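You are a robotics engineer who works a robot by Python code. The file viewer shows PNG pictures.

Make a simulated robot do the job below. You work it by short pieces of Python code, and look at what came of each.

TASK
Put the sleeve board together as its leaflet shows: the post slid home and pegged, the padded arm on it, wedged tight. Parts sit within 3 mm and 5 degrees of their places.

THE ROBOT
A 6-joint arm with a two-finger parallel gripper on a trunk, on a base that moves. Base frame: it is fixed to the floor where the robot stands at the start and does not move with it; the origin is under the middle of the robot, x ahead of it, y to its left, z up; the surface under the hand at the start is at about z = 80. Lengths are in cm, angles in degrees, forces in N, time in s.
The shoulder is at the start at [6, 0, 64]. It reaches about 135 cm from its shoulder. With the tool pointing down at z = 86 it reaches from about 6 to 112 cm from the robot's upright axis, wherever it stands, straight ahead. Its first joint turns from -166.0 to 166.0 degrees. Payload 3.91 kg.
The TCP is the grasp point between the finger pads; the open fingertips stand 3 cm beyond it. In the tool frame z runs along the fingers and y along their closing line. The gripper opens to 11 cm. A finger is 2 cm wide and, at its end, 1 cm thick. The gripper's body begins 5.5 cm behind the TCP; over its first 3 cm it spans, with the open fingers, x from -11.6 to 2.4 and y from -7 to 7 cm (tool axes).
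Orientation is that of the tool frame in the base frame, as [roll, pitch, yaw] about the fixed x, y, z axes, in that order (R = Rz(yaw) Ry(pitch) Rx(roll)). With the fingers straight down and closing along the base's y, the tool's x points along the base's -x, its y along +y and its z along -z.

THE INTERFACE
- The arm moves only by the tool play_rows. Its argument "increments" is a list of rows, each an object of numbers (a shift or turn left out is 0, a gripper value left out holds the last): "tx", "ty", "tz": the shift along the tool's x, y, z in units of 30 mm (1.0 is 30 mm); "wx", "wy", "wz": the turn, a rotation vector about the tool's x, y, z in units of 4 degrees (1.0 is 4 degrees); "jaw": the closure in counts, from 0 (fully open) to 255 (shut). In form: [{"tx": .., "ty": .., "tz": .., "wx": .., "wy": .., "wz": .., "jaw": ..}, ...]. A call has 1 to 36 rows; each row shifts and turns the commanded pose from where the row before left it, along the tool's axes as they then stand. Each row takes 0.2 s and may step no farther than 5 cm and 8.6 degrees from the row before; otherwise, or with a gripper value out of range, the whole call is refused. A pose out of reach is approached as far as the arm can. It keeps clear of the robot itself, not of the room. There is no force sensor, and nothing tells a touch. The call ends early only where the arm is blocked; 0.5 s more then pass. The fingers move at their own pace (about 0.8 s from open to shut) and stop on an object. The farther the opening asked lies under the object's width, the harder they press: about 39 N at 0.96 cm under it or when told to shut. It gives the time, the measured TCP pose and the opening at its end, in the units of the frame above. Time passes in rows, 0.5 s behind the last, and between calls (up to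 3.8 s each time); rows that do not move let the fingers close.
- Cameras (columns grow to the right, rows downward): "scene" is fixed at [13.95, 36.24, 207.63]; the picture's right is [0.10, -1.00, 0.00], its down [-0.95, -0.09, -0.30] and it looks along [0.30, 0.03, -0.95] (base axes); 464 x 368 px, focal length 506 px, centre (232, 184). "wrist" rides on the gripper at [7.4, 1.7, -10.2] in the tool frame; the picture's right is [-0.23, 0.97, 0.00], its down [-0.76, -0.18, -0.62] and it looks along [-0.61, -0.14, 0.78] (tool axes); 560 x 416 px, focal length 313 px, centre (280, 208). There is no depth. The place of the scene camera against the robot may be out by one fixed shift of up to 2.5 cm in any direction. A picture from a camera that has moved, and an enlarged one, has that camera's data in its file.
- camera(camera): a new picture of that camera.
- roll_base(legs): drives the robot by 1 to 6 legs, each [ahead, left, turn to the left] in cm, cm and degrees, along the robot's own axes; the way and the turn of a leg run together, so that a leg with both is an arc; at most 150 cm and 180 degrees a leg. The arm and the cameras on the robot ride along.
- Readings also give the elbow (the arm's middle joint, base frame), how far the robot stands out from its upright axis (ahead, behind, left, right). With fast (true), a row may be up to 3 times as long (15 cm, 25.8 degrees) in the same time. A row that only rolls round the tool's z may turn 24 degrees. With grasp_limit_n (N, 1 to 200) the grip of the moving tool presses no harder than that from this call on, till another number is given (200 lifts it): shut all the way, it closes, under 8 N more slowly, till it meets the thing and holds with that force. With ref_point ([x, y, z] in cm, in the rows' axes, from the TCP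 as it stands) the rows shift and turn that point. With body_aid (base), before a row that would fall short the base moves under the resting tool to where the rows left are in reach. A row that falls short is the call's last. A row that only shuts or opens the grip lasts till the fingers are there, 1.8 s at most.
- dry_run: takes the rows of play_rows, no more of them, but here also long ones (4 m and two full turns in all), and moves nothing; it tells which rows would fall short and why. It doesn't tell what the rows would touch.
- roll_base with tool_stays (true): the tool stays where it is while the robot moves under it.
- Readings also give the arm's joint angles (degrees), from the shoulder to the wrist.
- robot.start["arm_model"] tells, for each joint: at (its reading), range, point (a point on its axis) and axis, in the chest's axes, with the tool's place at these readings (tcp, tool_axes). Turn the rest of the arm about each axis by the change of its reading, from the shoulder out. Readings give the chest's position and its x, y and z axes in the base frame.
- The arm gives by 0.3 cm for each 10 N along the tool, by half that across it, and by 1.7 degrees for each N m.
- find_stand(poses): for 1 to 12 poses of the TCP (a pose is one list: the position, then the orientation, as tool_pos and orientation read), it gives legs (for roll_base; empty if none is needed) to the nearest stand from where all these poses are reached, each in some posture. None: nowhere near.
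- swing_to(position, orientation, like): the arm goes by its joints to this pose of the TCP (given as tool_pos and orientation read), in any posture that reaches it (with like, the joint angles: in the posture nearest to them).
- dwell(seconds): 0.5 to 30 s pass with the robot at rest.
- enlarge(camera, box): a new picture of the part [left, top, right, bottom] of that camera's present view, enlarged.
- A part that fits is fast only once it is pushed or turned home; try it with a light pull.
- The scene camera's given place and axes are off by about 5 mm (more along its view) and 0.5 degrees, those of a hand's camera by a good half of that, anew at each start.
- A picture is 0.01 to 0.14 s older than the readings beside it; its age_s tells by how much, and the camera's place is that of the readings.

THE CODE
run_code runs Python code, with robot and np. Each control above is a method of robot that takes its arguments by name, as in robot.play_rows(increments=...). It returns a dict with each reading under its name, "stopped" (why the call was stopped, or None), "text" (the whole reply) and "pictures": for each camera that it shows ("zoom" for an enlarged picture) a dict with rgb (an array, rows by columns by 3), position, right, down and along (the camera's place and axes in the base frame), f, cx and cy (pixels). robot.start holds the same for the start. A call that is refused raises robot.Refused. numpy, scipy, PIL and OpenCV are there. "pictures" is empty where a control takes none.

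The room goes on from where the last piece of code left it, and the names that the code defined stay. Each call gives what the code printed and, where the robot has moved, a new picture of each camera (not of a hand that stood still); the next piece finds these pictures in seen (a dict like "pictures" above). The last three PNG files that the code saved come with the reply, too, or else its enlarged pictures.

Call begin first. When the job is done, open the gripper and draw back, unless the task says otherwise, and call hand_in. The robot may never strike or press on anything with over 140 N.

Request:
begin()

```text
The code runs in /workdir/runs/start0.
clock: 0.0
tool_pos: [54.01, 16.97, 115.58]
orientation: [180.0, 0.0, -180.0]
width: 11.01
joint angles: [-19.5, -7.1, 0.0, 88.5, 0.0, 98.5, 19.6]
elbow: [3.59, -0.88, 123.21]
robot x, y, heading: [0.01, -0.03, -0.2]
stands out: [66.3, 30.5, 30.5, 30.5]
chest position: [6.16, -0.08, 63.81]
chest axes: [[1.0, 0.0, -0.0023], [0.0, 1.0, -0.0005], [0.0023, 0.0005, 1.0]]
at 0 s; pictures: scene, wrist
```

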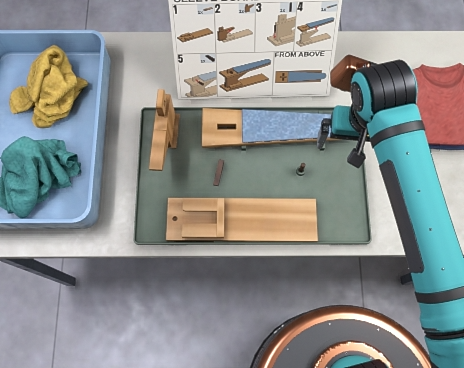

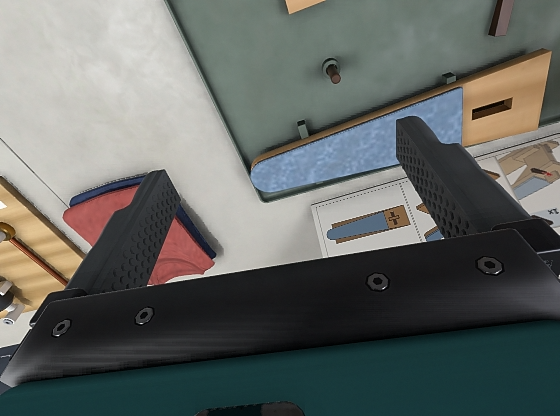

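```python
print(robot.start.keys())
print(robot.start['arm_model'])
r=robot.enlarge(camera='scene',box=[160,0,350,105])
print(r['text'])
from PIL import Image
Image.fromarray(r['pictures']['zoom']['rgb']).save('a.png')
r=robot.enlarge(camera='scene',box=[130,80,380,255])
Image.fromarray(r['pictures']['zoom']['rgb']).save('b.png')
print({k:v for k,v in r['pictures']['zoom'].items() if k!='rgb'})
```

```text
dict_keys(['stopped', 'text', 'clock', 'tool_pos', 'orientation', 'width', 'joint angles', 'elbow', 'robot x, y, heading', 'stands out', 'chest position', 'chest axes', 'pictures', 'arm_model'])
{'at': [-19.54, -7.14, 0.0, 88.55, 0.02, 98.46, 19.55], 'range': [[-164.0, 164.0], [-84.0, 118.0], [0.0, 0.0], [2.0, 147.0], [-164.0, 164.0], [-115.0, 115.0], [-172.0, 172.0]], 'point': [[-0.11, -0.02, -14.93], [-0.15, -0.03, 0.07], [-2.27, -0.78, 17.71], [-2.9, -0.99, 59.45], [12.75, 4.57, 66.68], [47.41, 16.87, 72.32], [47.44, 16.89, 65.32]], 'axis': [[0.0023, 0.0005, -1.0], [-0.3345, 0.9424, -0.0003], [0.0, 0.0, 0.0], [-0.3345, 0.9424, -0.0003], [0.9315, 0.3307, 0.1516], [-0.3346, 0.9424, 0.0001], [0.0042, 0.0016, -1.0]], 'slides': [False, False, False, False, False, False, False], 'tcp': [47.5, 16.91, 51.82], 'tool_axes': [[-1.0, 0.0002, -0.0042], [0.0001, 1.0, 0.0016], [0.0042, 0.0016, -1.0]]}
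2.44 times; it has an f, cx and cy of its own
{'position': array([ 13.95,  36.24, 207.63]), 'right': array([ 0.0984, -0.9951,  0.    ]), 'down': array([-0.9484, -0.0938, -0.3029]), 'along': array([ 0.3014,  0.0298, -0.953 ]), 'f': 938.3, 'cx': 189.3, 'cy': 214.6, 'age_s': 0.092}
at 0 s; pictures: a.png, b.png
```

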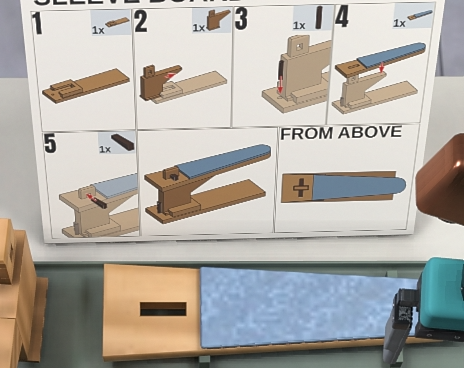

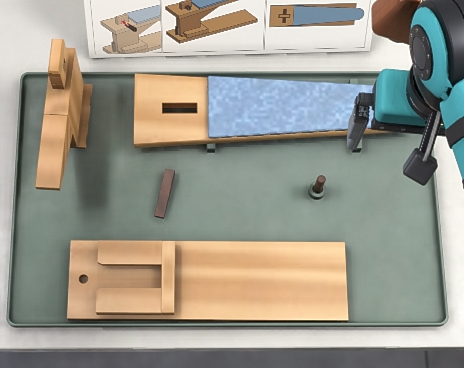

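```python
def zoom(cam,box,name,scale=2):
    r=robot.enlarge(camera=cam,box=box)
    p=r['pictures']['zoom']
    im=Image.fromarray(p['rgb'])
    im=im.resize((int(im.width*scale),int(im.height*scale)),Image.BICUBIC)
    im.save(name)
    return p
zoom('scene',[170,0,258,56],'a.png')
zoom('scene',[250,0,338,56],'b.png')
zoom('scene',[172,48,276,102],'c.png')
```

```text
at 0 s; pictures: a.png, b.png, c.png
```

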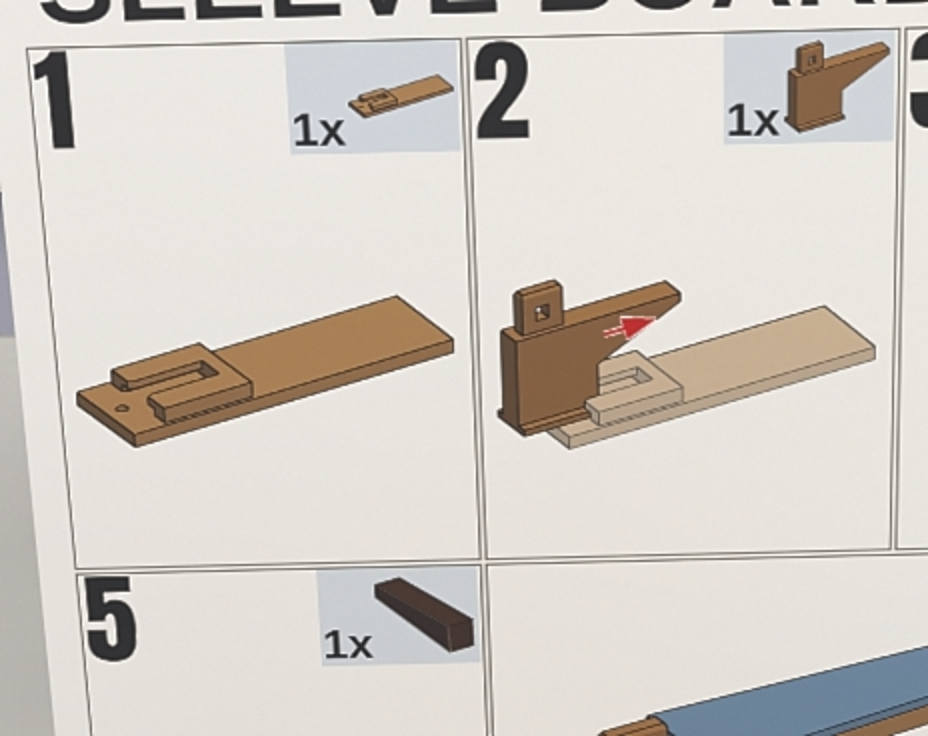

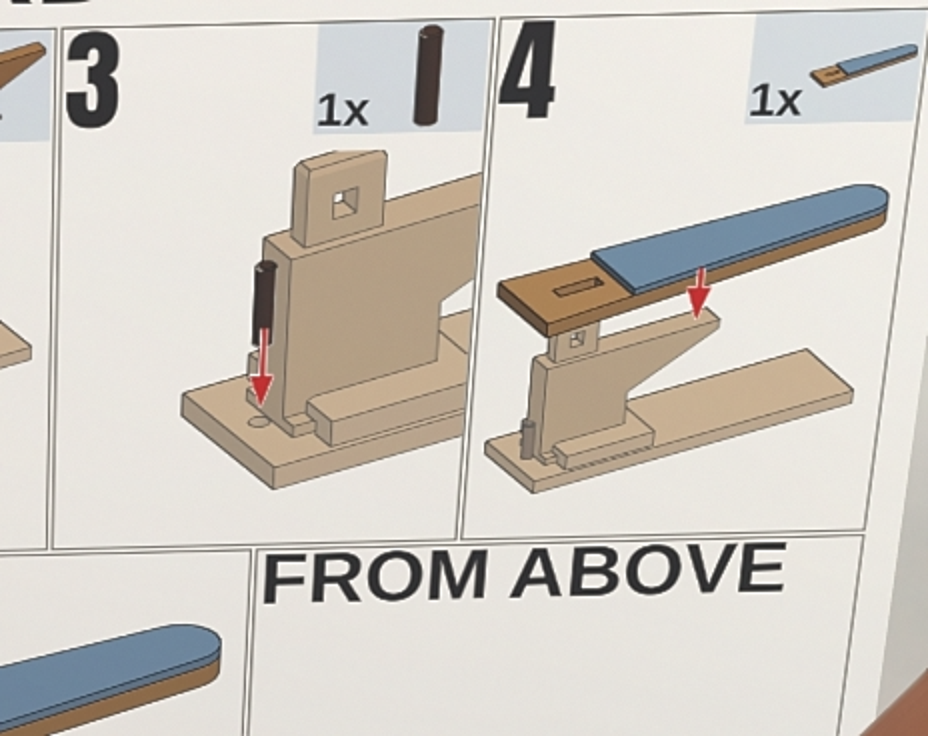

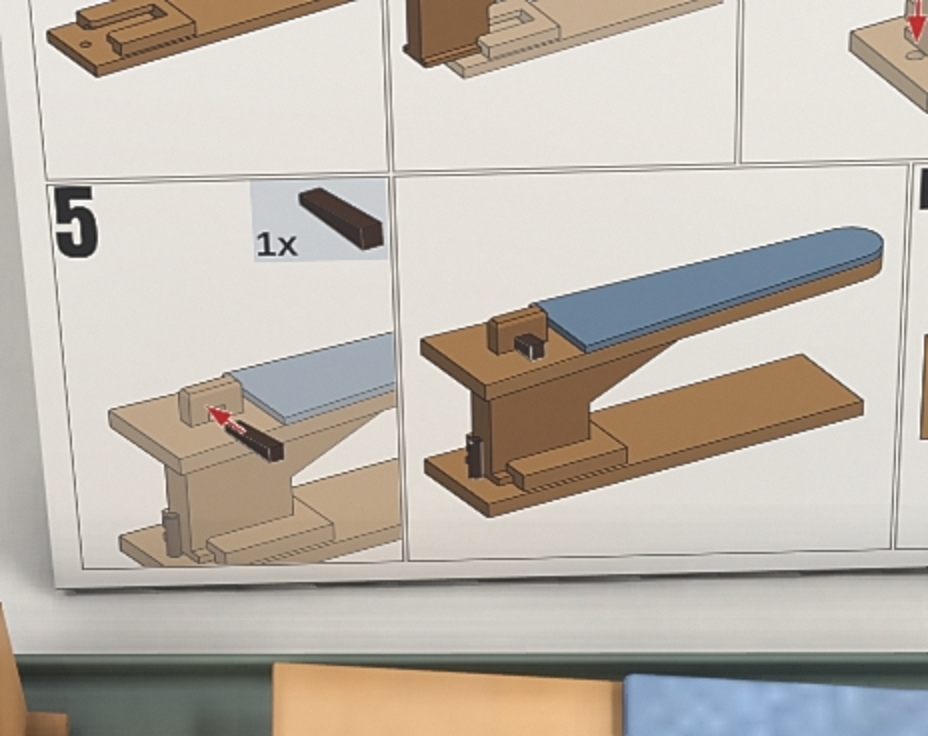

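```python
zoom('scene',[262,45,340,100],'a.png')
P1=zoom('scene',[130,85,230,180],'b.png')
P2=zoom('scene',[155,180,245,252],'c.png')
```

```text
at 0 s; pictures: a.png, b.png, c.png
```

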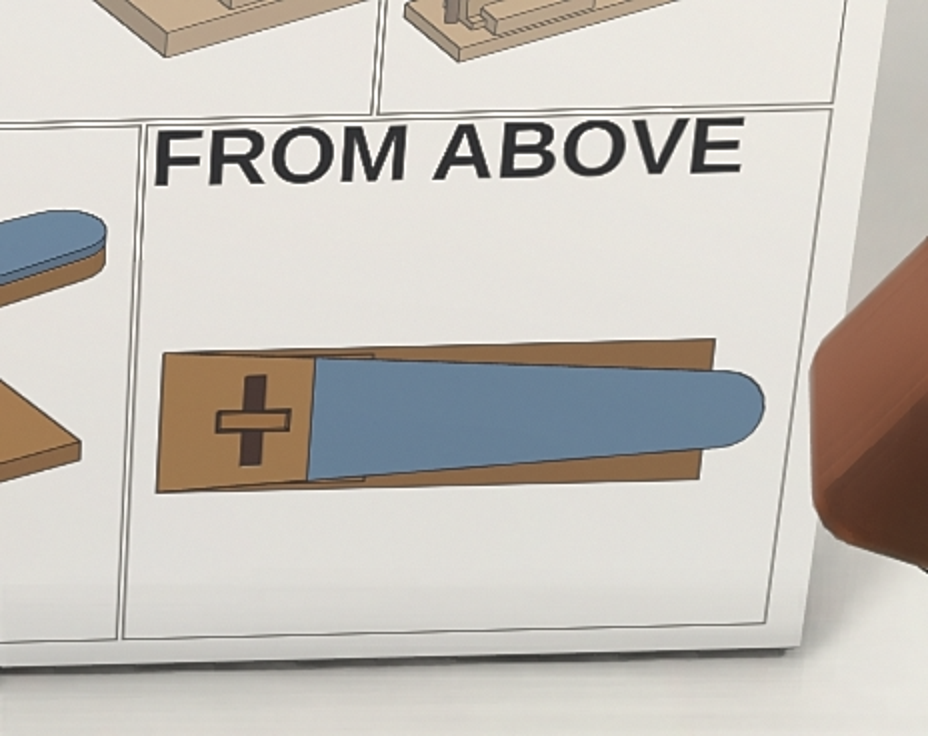

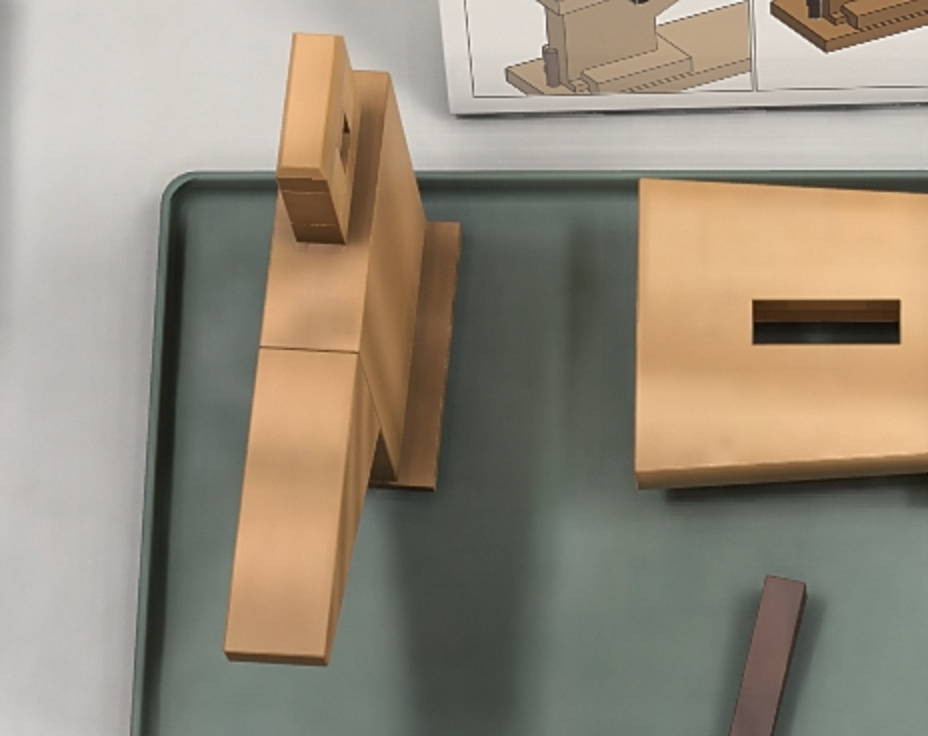

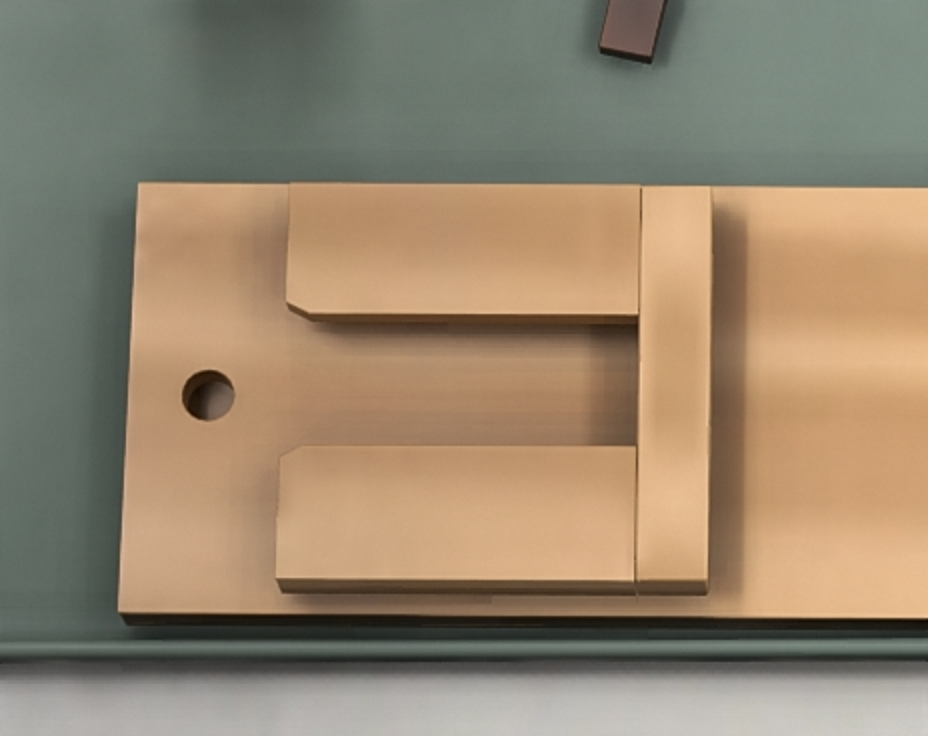

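```python
P3=zoom('scene',[180,140,257,201],'a.png')
P4=zoom('scene',[270,130,347,191],'b.png')
P5=zoom('scene',[190,95,280,165],'c.png')
```

```text
at 0 s; pictures: a.png, b.png, c.png
```

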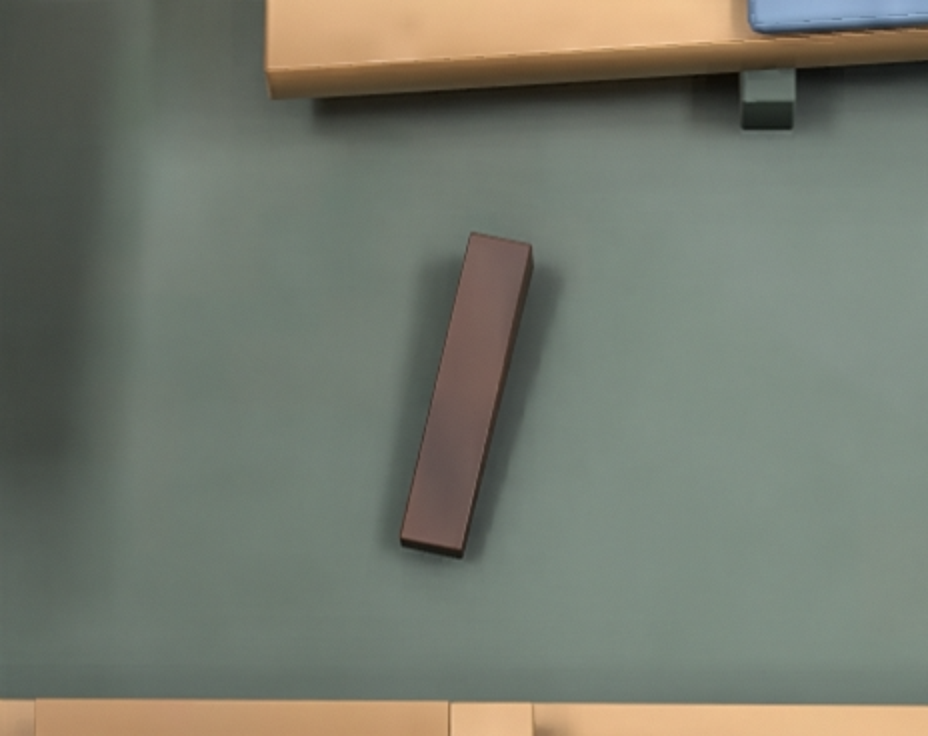

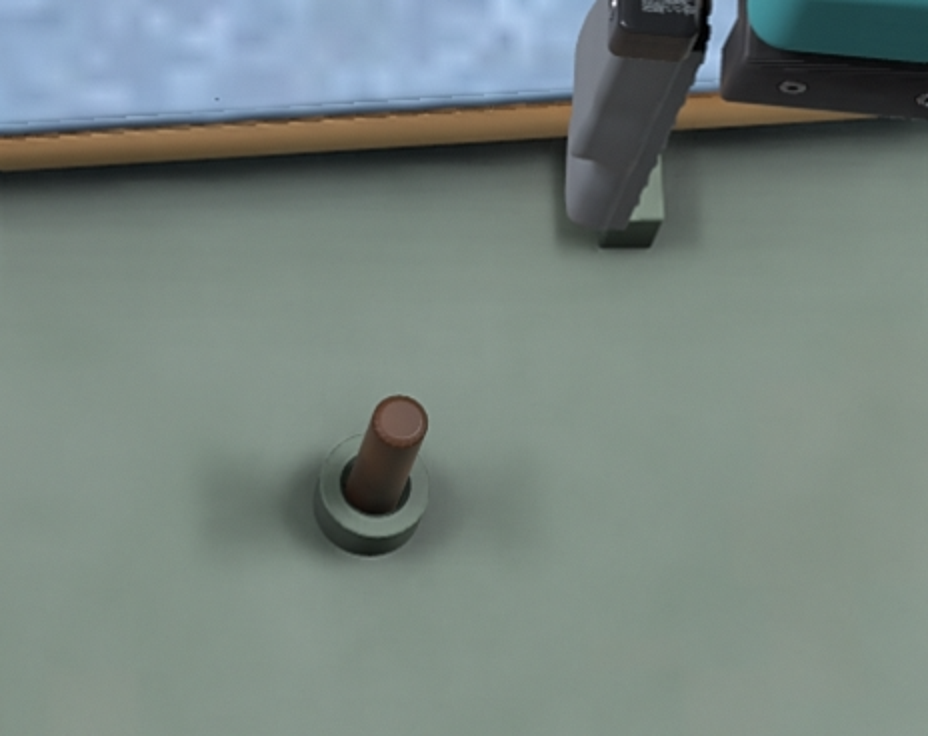

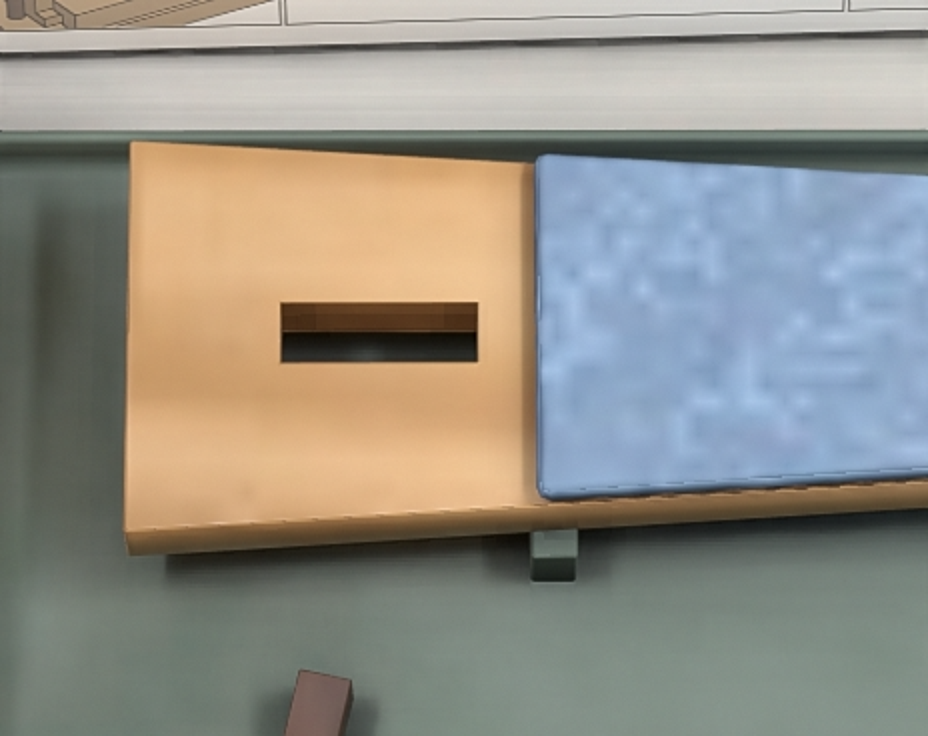

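```python
from scipy.spatial.transform import Rotation as Rot
import cv2
np.set_printoptions(precision=2,suppress=True,linewidth=160)
def ray(p,u,v):
    d=np.array(p['along'])+np.array(p['right'])*(u-p['cx'])/p['f']+np.array(p['down'])*(v-p['cy'])/p['f']
    return np.array(p['position'],float),d/np.linalg.norm(d)
def bp(p,u,v,z,s=1):
    o,d=ray(p,(u+.5)/s-.5 if s!=1 else u,(v+.5)/s-.5 if s!=1 else v)
    return o+d*(z-o[2])/d[2]
def proj(p,X,s=1):
    X=np.array(X,float)-np.array(p['position'])
    w=X@np.array(p['along'])
    u=p['cx']+p['f']*(X@np.array(p['right']))/w; v=p['cy']+p['f']*(X@np.array(p['down']))/w
    return np.stack([(u+.5)*s-.5,(v+.5)*s-.5],-1)
def tri(obs):
    A=np.zeros((3,3));b=np.zeros(3);rs=[]
    for p,u,v,s in obs:
        o,d=ray(p,(u+.5)/s-.5,(v+.5)/s-.5);M=np.eye(3)-np.outer(d,d);A+=M;b+=M@o;rs.append((o,M))
    X=np.linalg.solve(A,b)
    return X,[round(float(np.linalg.norm(M@(X-o))),2) for o,M in rs]
S0=robot.start['pictures']['scene'];W0=robot.start['pictures']['wrist']
print({k:v for k,v in W0.items() if k!='rgb'})
for n,(u,v,z) in dict(b1=(167,198,82),b2=(317,199,82),b3=(317,240,82),b4=(166,239,82),hole=(175,218.5,82),peg=(301,172,81),wedge=(219,173,81.5),armL1=(203,109,84),armL2=(202,144,84),slot=(227,127,84),tray1=(142,108,81),tray2=(135,243,81),tray3=(370,243,81),leaf1=(178,98,80),leaf2=(330,95,80)).items():
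    print(n,bp(S0,u,v,z))
print(tri([(P4,399,420,2),(W0,336,78,1)]))
print(tri([(P5,131,142,2),(W0,540,128,1)]))
print(tri([(P5,125,531,2),(W0,551,50,1)]))
```

```text
{'position': array([ 46.71,  18.71, 125.57]), 'right': array([0.23, 0.97, 0.  ]), 'down': array([ 0.76, -0.18,  0.62]), 'along': array([ 0.61, -0.14, -0.78]), 'f': 312.7, 'cx': 280.0, 'cy': 208.0, 'age_s': 0.084}
b1 [48.25 56.52 82.  ]
b2 [51.8  17.92 82.  ]
b3 [41.06 17.4  82.  ]
b4 [37.57 55.29 82.  ]
hole [43.06 53.74 82.  ]
peg [59.12 22.34 81.  ]
wedge [56.53 43.89 81.5 ]
armL1 [73.37 49.96 84.  ]
armL2 [63.27 49.05 84.  ]
slot [68.76 43.   84.  ]
tray1 [73.46 67.09 81.  ]
tray2 [35.96 63.12 81.  ]
tray3 [41.83  3.85 81.  ]
leaf1 [77.98 57.77 80.  ]
leaf2 [83.1  15.44 80.  ]
(array([58.85, 22.64, 87.4 ]), [0.03, 0.03])
(array([73.31, 50.09, 84.29]), [0.18, 0.18])
(array([62.8 , 49.  , 83.74]), [0.07, 0.07])
at 0 s; pictures: none, as the robot has not moved
```

```python
def Rm(o): return Rot.from_euler('xyz',o,degrees=True).as_matrix()
def rpy(R): return Rot.from_matrix(R).as_euler('xyz',degrees=True)
def Rz(a): return Rot.from_euler('z',a,degrees=True).as_matrix()
def Rax(ax,a): return Rot.from_rotvec(np.radians(a)*np.array(ax,float)/np.linalg.norm(ax)).as_matrix()
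RD=np.diag([-1.,1,-1])
def Rd(yaw): return Rz(yaw)@RD
last=robot.start
cmdP=np.array(last['tool_pos'],float);cmdR=Rm(last['orientation'])
def rows_to(P0,R0,P,R,step=2.5,astep=6,jaw=None,nmin=1):
    P=np.array(P,float)
    rv=Rot.from_matrix(R0.T@R).as_rotvec()
    n=int(max(nmin,np.ceil(np.linalg.norm(P-P0)/step),np.ceil(np.degrees(np.linalg.norm(rv))/astep)))
    rows=[];Rc=R0.copy();dR=Rot.from_rotvec(rv/n).as_matrix()
    for i in range(n):
        t=Rc.T@((P-P0)/n)/3;w=np.degrees(rv/n)/4
        row=dict(tx=float(t[0]),ty=float(t[1]),tz=float(t[2]),wx=float(w[0]),wy=float(w[1]),wz=float(w[2]))
        if jaw is not None: row['jaw']=jaw
        rows.append(row);Rc=Rc@dR
    return rows
def show(r):
    print('t',r['clock'],'pos',np.array(r['tool_pos']),'rpy',np.array(r['orientation']),'w',r['width'],'q',r['joint angles'],'stopped',r['stopped'])
zoom('scene',[290,30,440,180],'a.png')
rows=rows_to(cmdP,cmdR,[50,35,115],Rd(5))
print(robot.dry_run(increments=rows)['text'])
```

```text
every row is in reach
at 0 s; pictures: scene, wrist, a.png
```

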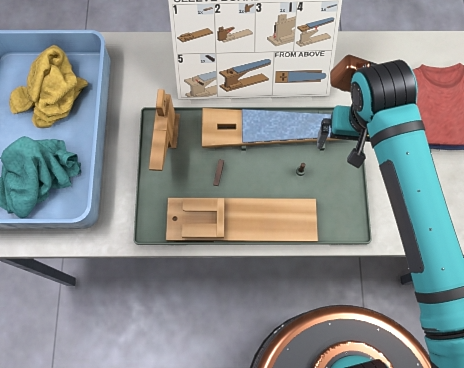

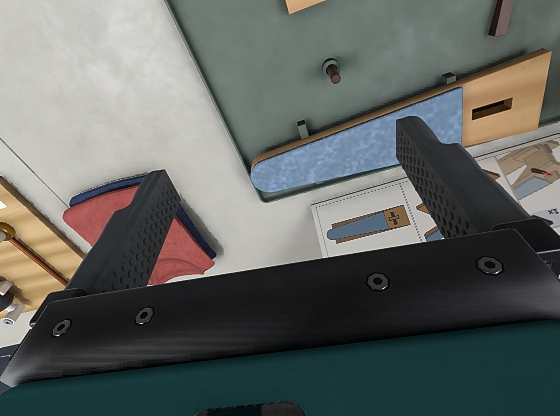

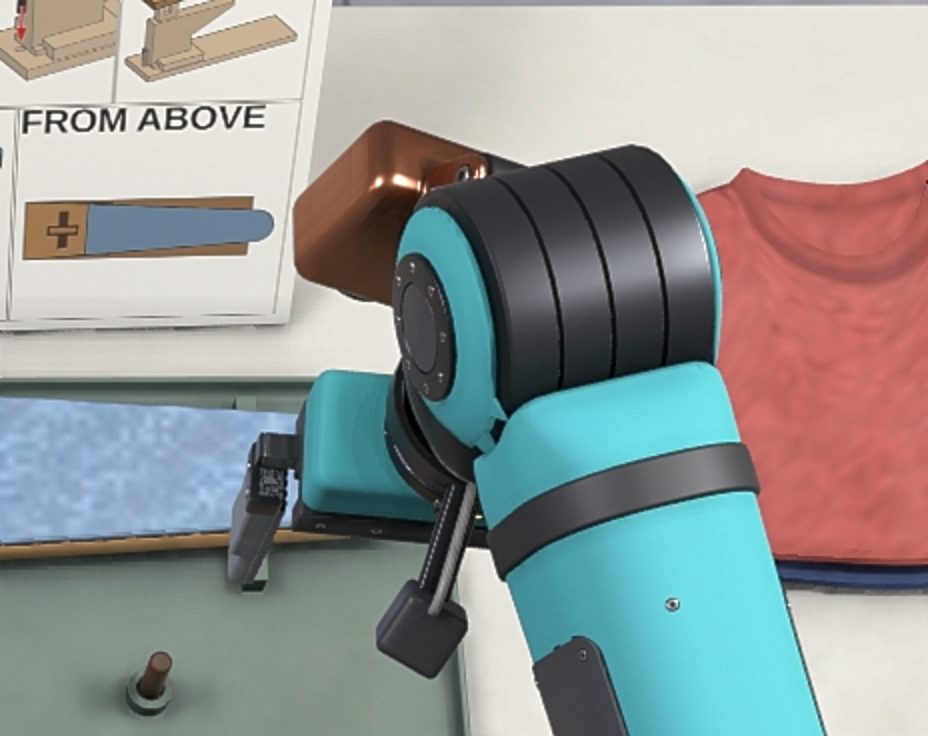

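```python
LOG=[]
def play(rows,**kw):
    global last
    for i in range(0,len(rows),36):
        r=robot.play_rows(increments=rows[i:i+36],**kw)
        last=r
        if r['stopped']: print('STOPPED',r['text']);break
    return r
def cur(): return np.array(last['tool_pos'],float),Rm(last['orientation'])
def go(P,R=None,step=2.5,astep=6,jaw=None,nmin=1,frm='cmd',quiet=False,tail=0,**kw):
    global cmdP,cmdR
    P0,R0=(cmdP,cmdR) if frm=='cmd' else cur()
    if R is None: R=cmdR
    P=np.array(P,float)
    rows=rows_to(P0,R0,P,R,step,astep,jaw,nmin)+[dict(tx=0.0)]*tail
    r=play(rows,**kw)
    cmdP,cmdR=P.copy(),R.copy()
    p,Rr=cur()
    if not quiet:
        show(r);print('  err',p-P,np.degrees(Rot.from_matrix(Rr@R.T).as_rotvec()))
    return r
r=go([40,48,110],Rd(5))
print(r['text']);print(r['pictures'].keys())
```

```text
t 4.0 pos [ 39.72  48.02 109.89] rpy [-179.8    0.2 -175.2] w 11.01 q [-55.1, -0.6, 0.0, 87.9, -0.3, 92.6, 50.3] stopped None
  err [-0.28  0.02 -0.11] [-0.18 -0.22 -0.2 ]
clock: 4.0
tool_pos: [39.72, 48.02, 109.89]
orientation: [-179.8, 0.2, -175.2]
width: 11.01
joint angles: [-55.1, -0.6, 0.0, 87.9, -0.3, 92.6, 50.3]
elbow: [8.34, 3.28, 123.28]
joints allow a turn about the tool's z of: [120.0, -220.0]
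robot x, y, heading: [0.01, -0.03, -0.2]
stands out: [52.1, 30.5, 55.4, 30.5]
chest position: [6.13, 0.11, 63.96]
chest axes: [[1.0, 0.0, -0.0021], [-0.0001, 1.0, -0.0016], [0.0021, 0.0016, 1.0]]
dict_keys([])
at 4 s; pictures: scene, wrist
```

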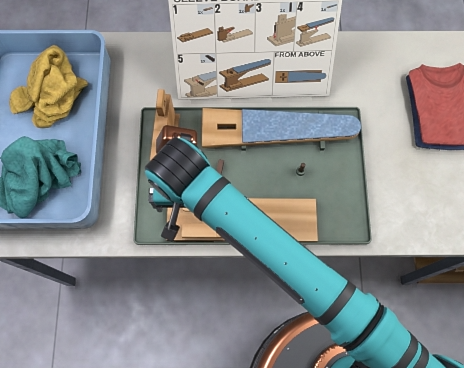

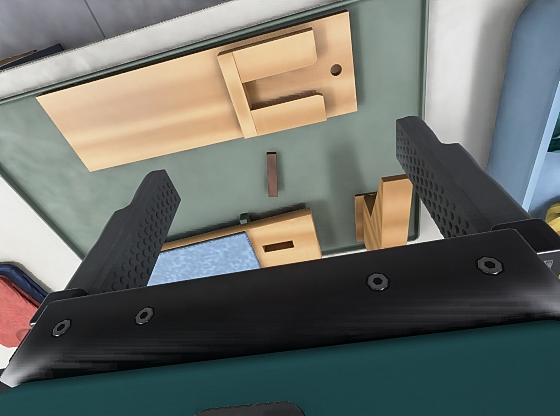

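```python
V={}
def snap(name,box,cam='wrist',file=None,scale=2):
    r=robot.enlarge(camera=cam,box=[int(round(b)) for b in box])
    p=dict(r['pictures']['zoom']);p['cam']=cam;p['tp']=np.array(last['tool_pos']);p['to']=np.array(last['orientation']);p['w']=last['width']
    V[name]=p
    if file:
        im=Image.fromarray(p['rgb']);im.resize((int(im.width*scale),int(im.height*scale)),Image.BICUBIC).save(file)
    return p
def full(name,cam='wrist',file=None,scale=2):
    r=robot.camera(camera=cam)
    p=dict(r['pictures'][cam]);p['cam']=cam;p['tp']=np.array(last['tool_pos']);p['to']=np.array(last['orientation']);p['w']=last['width']
    V[name]=p
    if file:
        im=Image.fromarray(p['rgb']);im.resize((int(im.width*scale),int(im.height*scale)),Image.BICUBIC).save(file)
    return p
for i in range(3):
    show(play([dict(tx=0.0)]*2))
go(cmdP,cmdR,frm='meas')
show(play([dict(tx=0.0)]*2))
p=full('A');print(np.round(p['position'],3).tolist(),p['right'].tolist(),p['along'].tolist())
p=snap('A1',[195,0,385,141],file='a.png');print(p['rgb'].shape,p['f'],p['cx'],p['cy'])
snap('A2',[20,40,260,200],file='b.png');
```

```text
t 4.5 pos [ 39.73  48.03 109.88] rpy [-179.8    0.1 -175.2] w 11.01 q [-55.1, -0.6, 0.0, 87.9, -0.3, 92.7, 50.3] stopped None
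t 5.0 pos [ 39.73  48.03 109.88] rpy [-179.8    0.1 -175.2] w 11.01 q [-55.1, -0.6, 0.0, 87.9, -0.3, 92.7, 50.3] stopped None
t 5.5 pos [ 39.73  48.03 109.88] rpy [-179.8    0.1 -175.2] w 11.01 q [-55.1, -0.6, 0.0, 87.9, -0.3, 92.7, 50.3] stopped None
t 6.3 pos [ 40.01  48.04 110.02] rpy [ 179.8    0.1 -174.8] w 11.01 q [-54.7, -0.5, 0.0, 87.6, 0.1, 92.6, 49.4] stopped None
  err [0.01 0.04 0.02] [ 0.21 -0.08  0.2 ]
t 6.8 pos [ 40.11  47.93 110.07] rpy [ 179.8    0.1 -174.8] w 11.01 q [-54.7, -0.6, 0.0, 87.6, 0.1, 92.6, 49.3] stopped None
[32.53, 48.94, 120.41] [0.1359, 0.9907, 0.0053] [0.619, -0.0807, -0.7812]
(416, 560, 3) 921.6 250.5 613.1
at 7 s; pictures: scene, wrist, a.png, b.png
```

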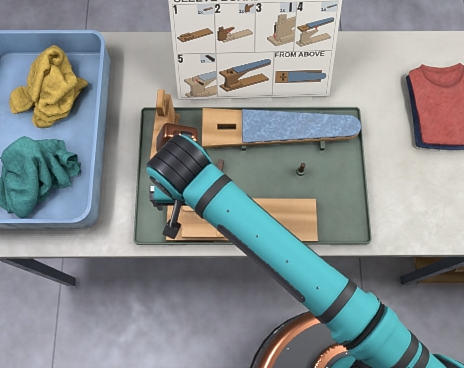

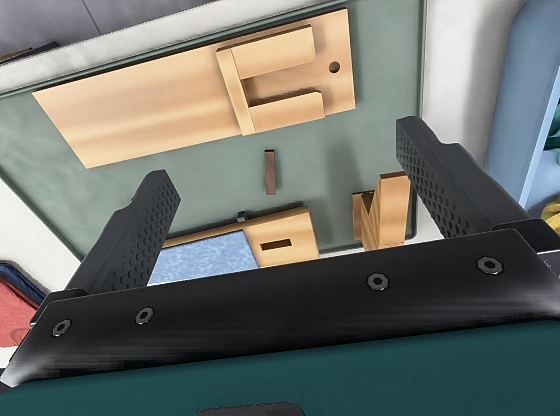

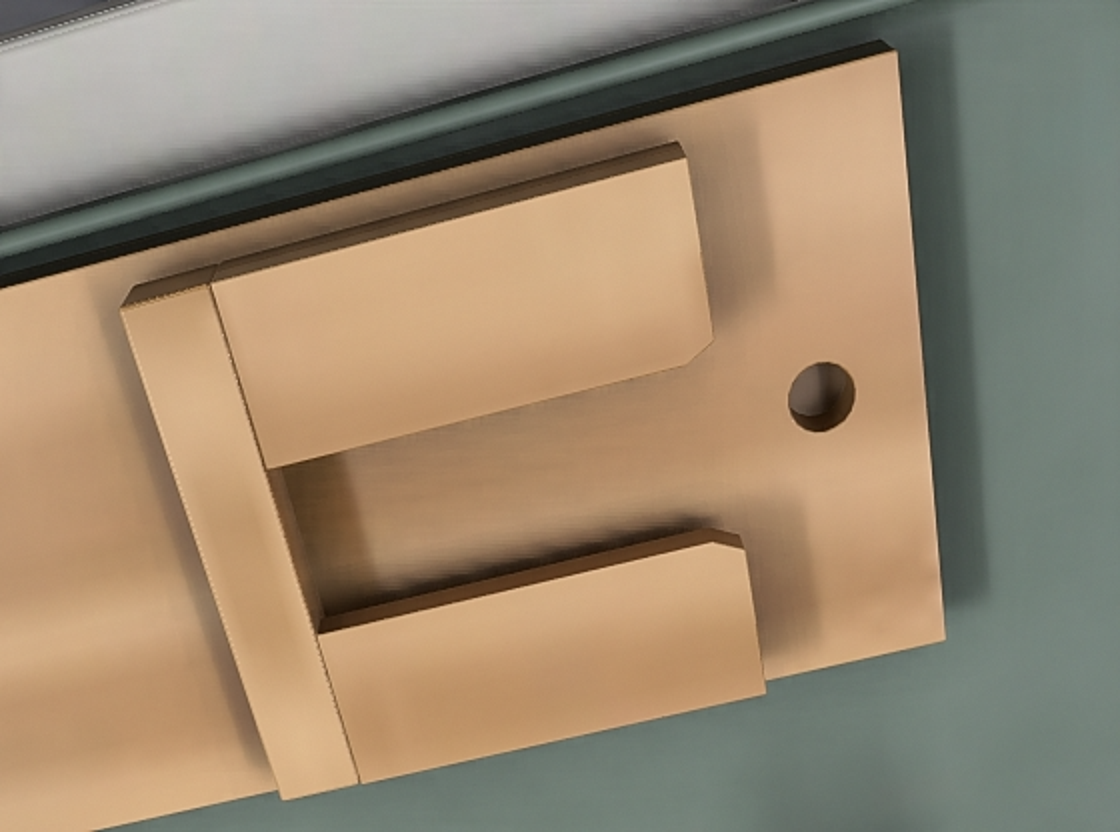

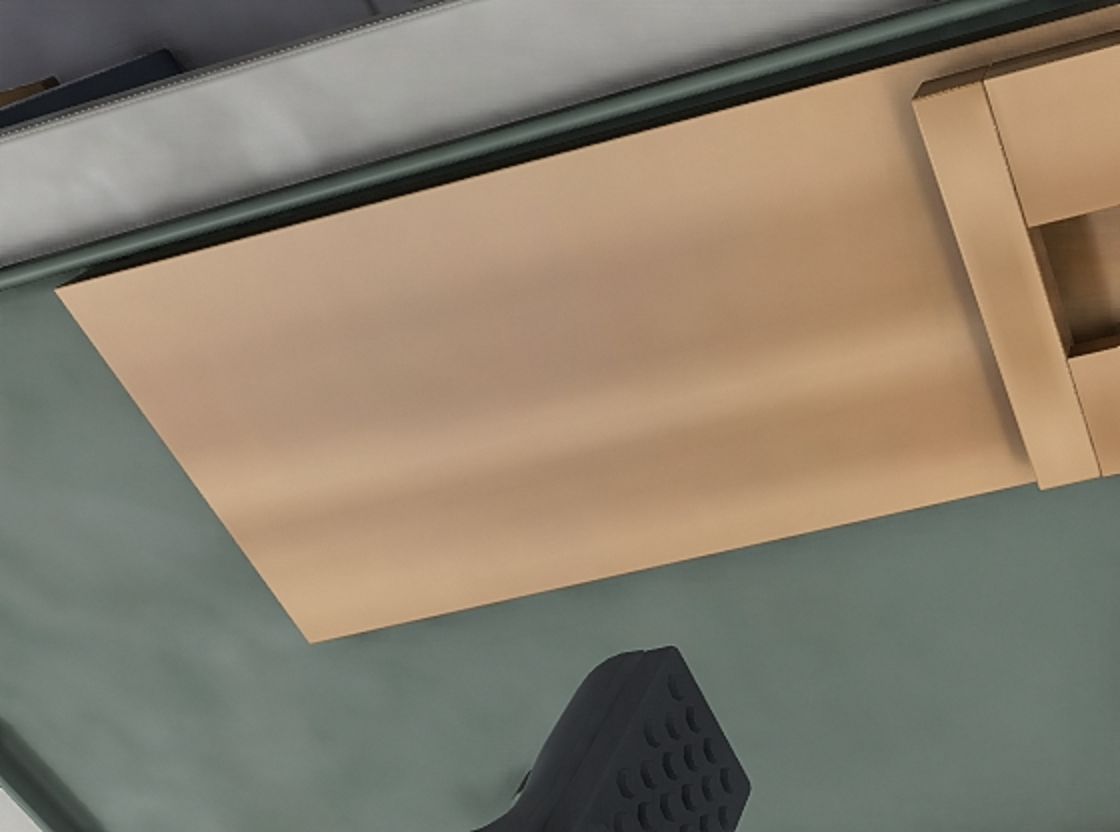

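```python
def settle(): return play([dict(tx=0.0)]*2)
def around(p,X,half):
    # box in the full picture p around 3D point X with half width in cm
    X=np.array(X,float);u,v=proj(p,X);d=(X-p['position'])@p['along'];h=half*p['f']/d
    H,W=p['rgb'].shape[:2];hv=h*H/W
    u=np.clip(u,h,W-h);v=np.clip(v,hv,H-hv)
    return [u-h,v-hv,u+h,v+hv]
go([46,60,108],Rd(-85),astep=8);show(settle())
p=full('B')
snap('B1',around(p,[43.5,49,82.5],10),file='a.png')
snap('B2',around(p,[64,57,88],14),file='b.png');
```

```text
t 9.9 pos [ 46.21  60.09 108.05] rpy [-179.8   -0.3   95.1] w 11.01 q [-56.2, 12.6, 0.0, 73.9, 0.3, 93.3, 141.2] stopped None
  err [0.21 0.09 0.05] [0.28 0.23 0.1 ]
t 10.4 pos [ 46.22  60.1  108.05] rpy [-179.7   -0.3   95.1] w 11.01 q [-56.2, 12.6, 0.0, 73.8, 0.3, 93.3, 141.2] stopped None
at 10 s; pictures: scene, wrist, a.png, b.png
```

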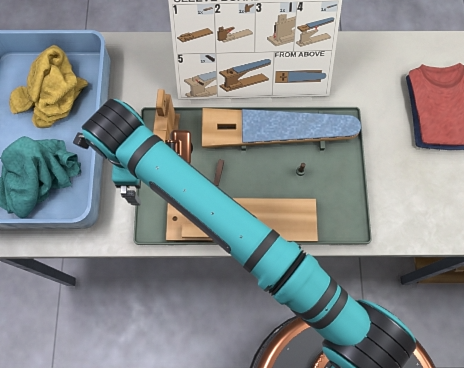

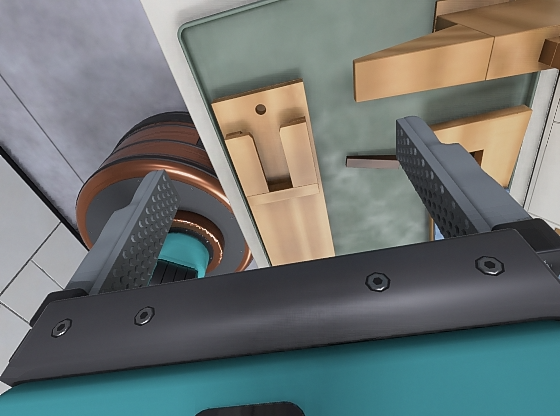

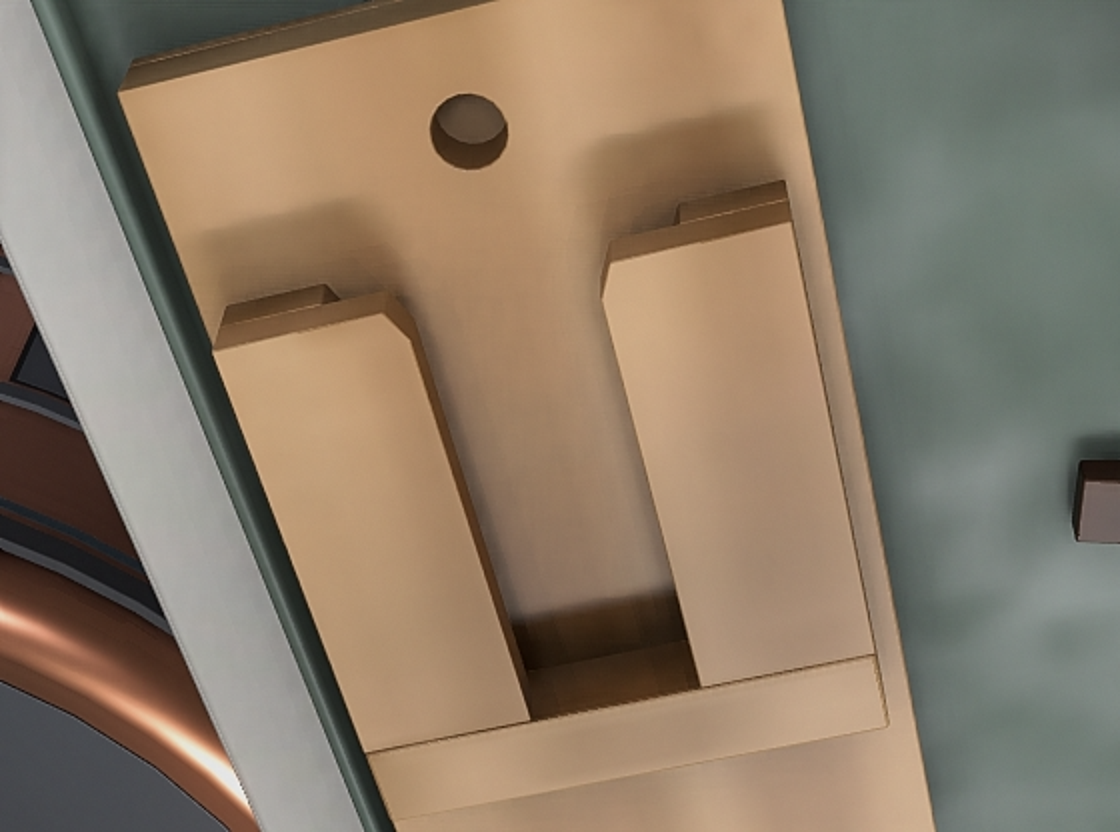

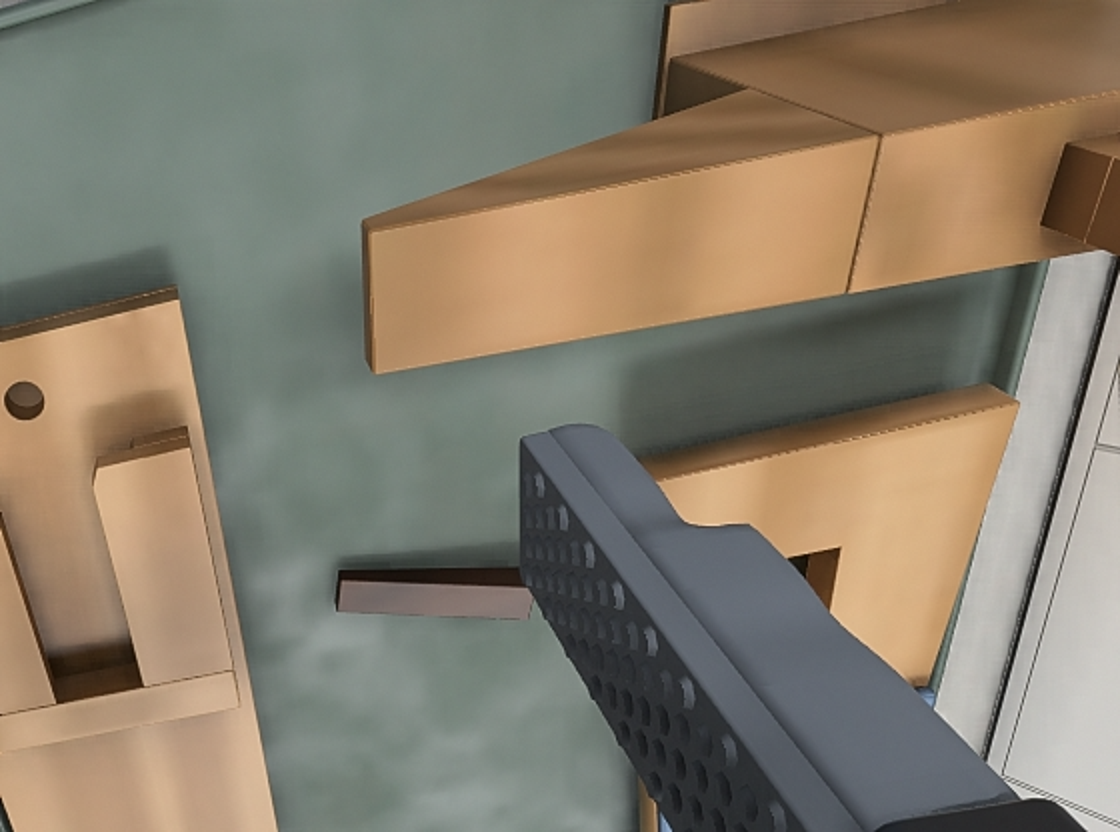

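```python
go([60,72,111],Rd(-85));show(settle())
p=full('C')
snap('C1',around(p,[62,57.5,89],14),file='a.png')
snap('C2',around(p,[56,46,82],20),file='b.png');
```

```text
t 12.6 pos [ 60.04  71.81 110.96] rpy [-179.7   -0.3   95.1] w 11.01 q [-53.0, 37.4, 0.0, 31.9, 0.3, 110.5, 138.0] stopped None
  err [ 0.04 -0.19 -0.04] [0.27 0.33 0.1 ]
t 13.1 pos [ 60.15  71.9  110.89] rpy [-179.7   -0.3   95.1] w 11.01 q [-53.0, 37.5, 0.0, 31.8, 0.3, 110.5, 138.1] stopped None
at 13 s; pictures: scene, wrist, a.png, b.png
```

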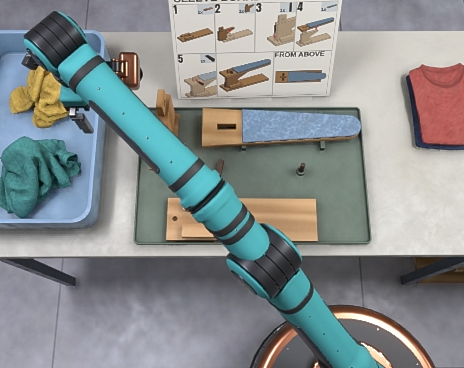

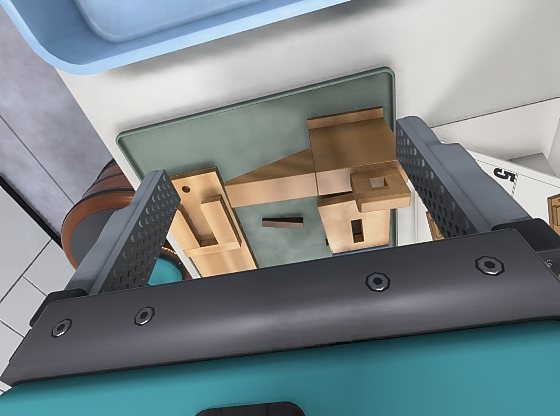

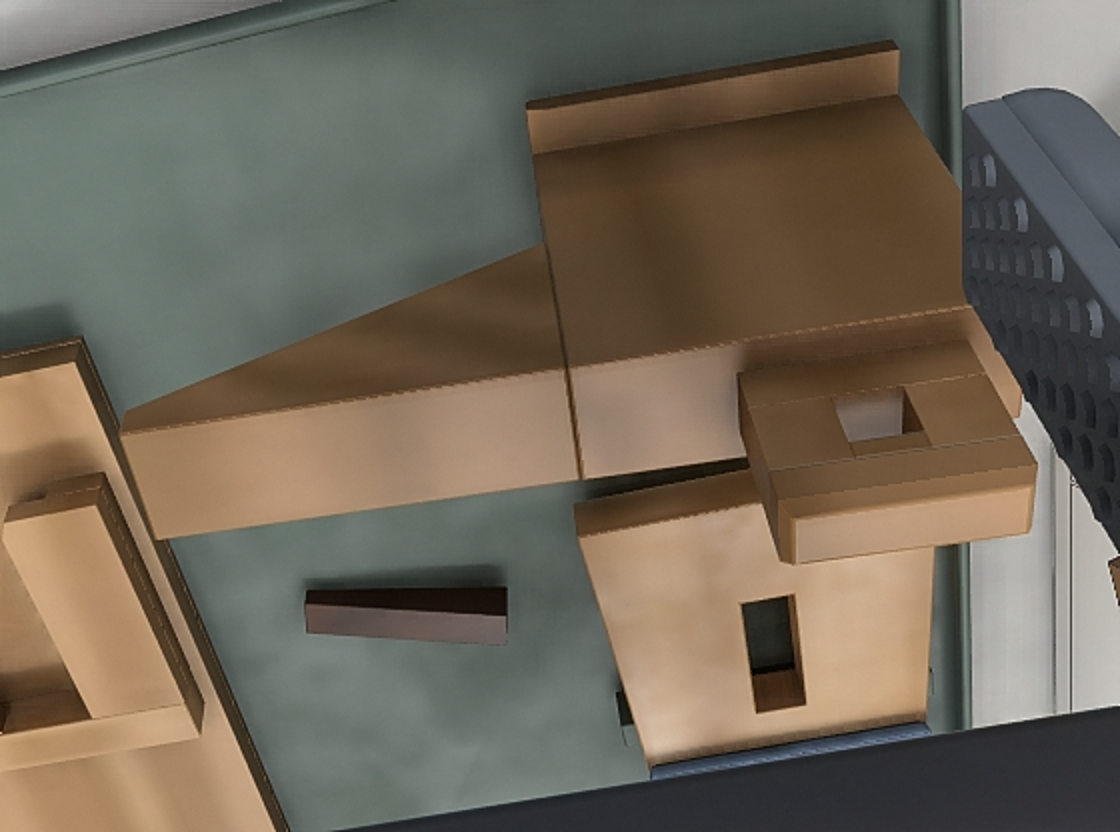

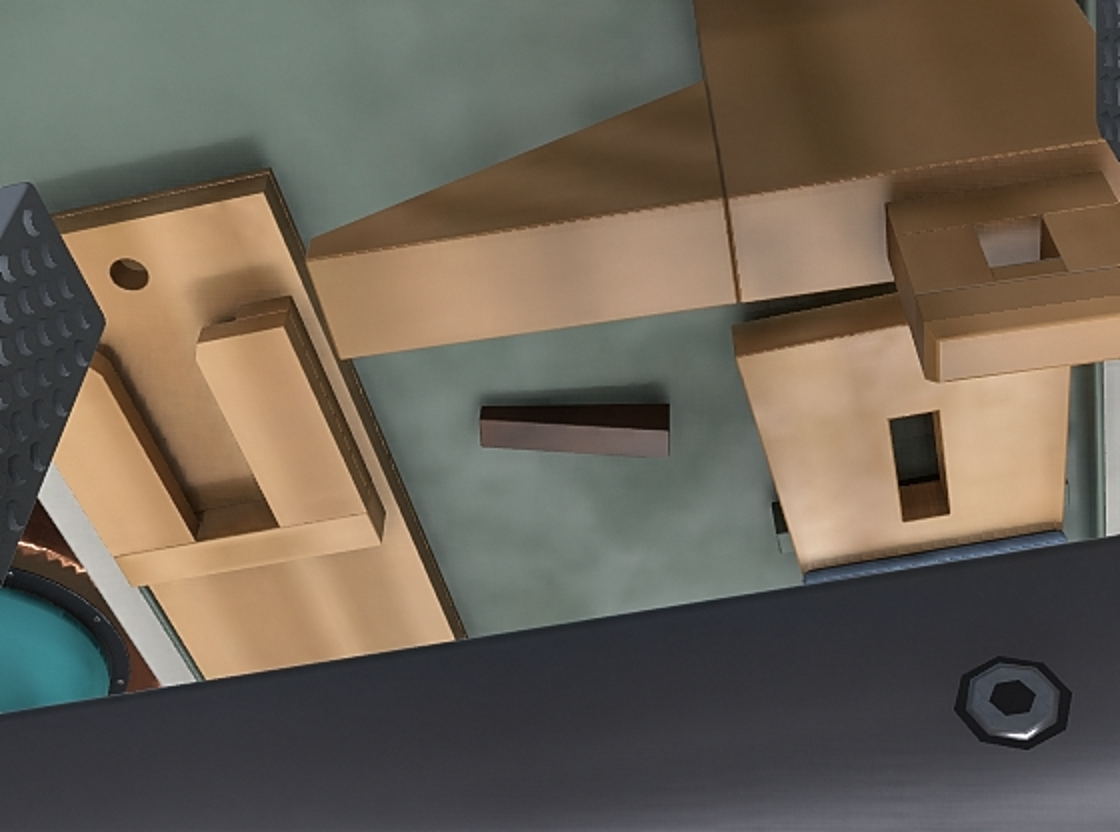

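```python
go([48,55,111],Rd(5),astep=8,quiet=True);show(settle())
p=full('D')
snap('D1',around(p,[62,57.5,89],14),file='a.png')
snap('D2',around(p,[62,44,82],16),file='b.png')
go([53,44,111],Rd(95),astep=8,quiet=True);show(settle())
p=full('E')
snap('E1',around(p,[62,57.5,89],14),file='c.png');
```

```text
t 16.6 pos [ 47.94  55.13 111.01] rpy [ 179.8   -0.4 -174.6] w 11.01 q [-52.7, 10.0, 0.0, 74.1, 0.4, 95.7, 47.3] stopped None
t 20.2 pos [ 53.26  44.05 110.94] rpy [179.8   0.1 -84.8] w 11.01 q [-43.0, 5.3, 0.0, 80.0, 0.3, 94.7, -52.1] stopped None
at 20 s; pictures: scene, wrist, a.png, b.png, c.png
```

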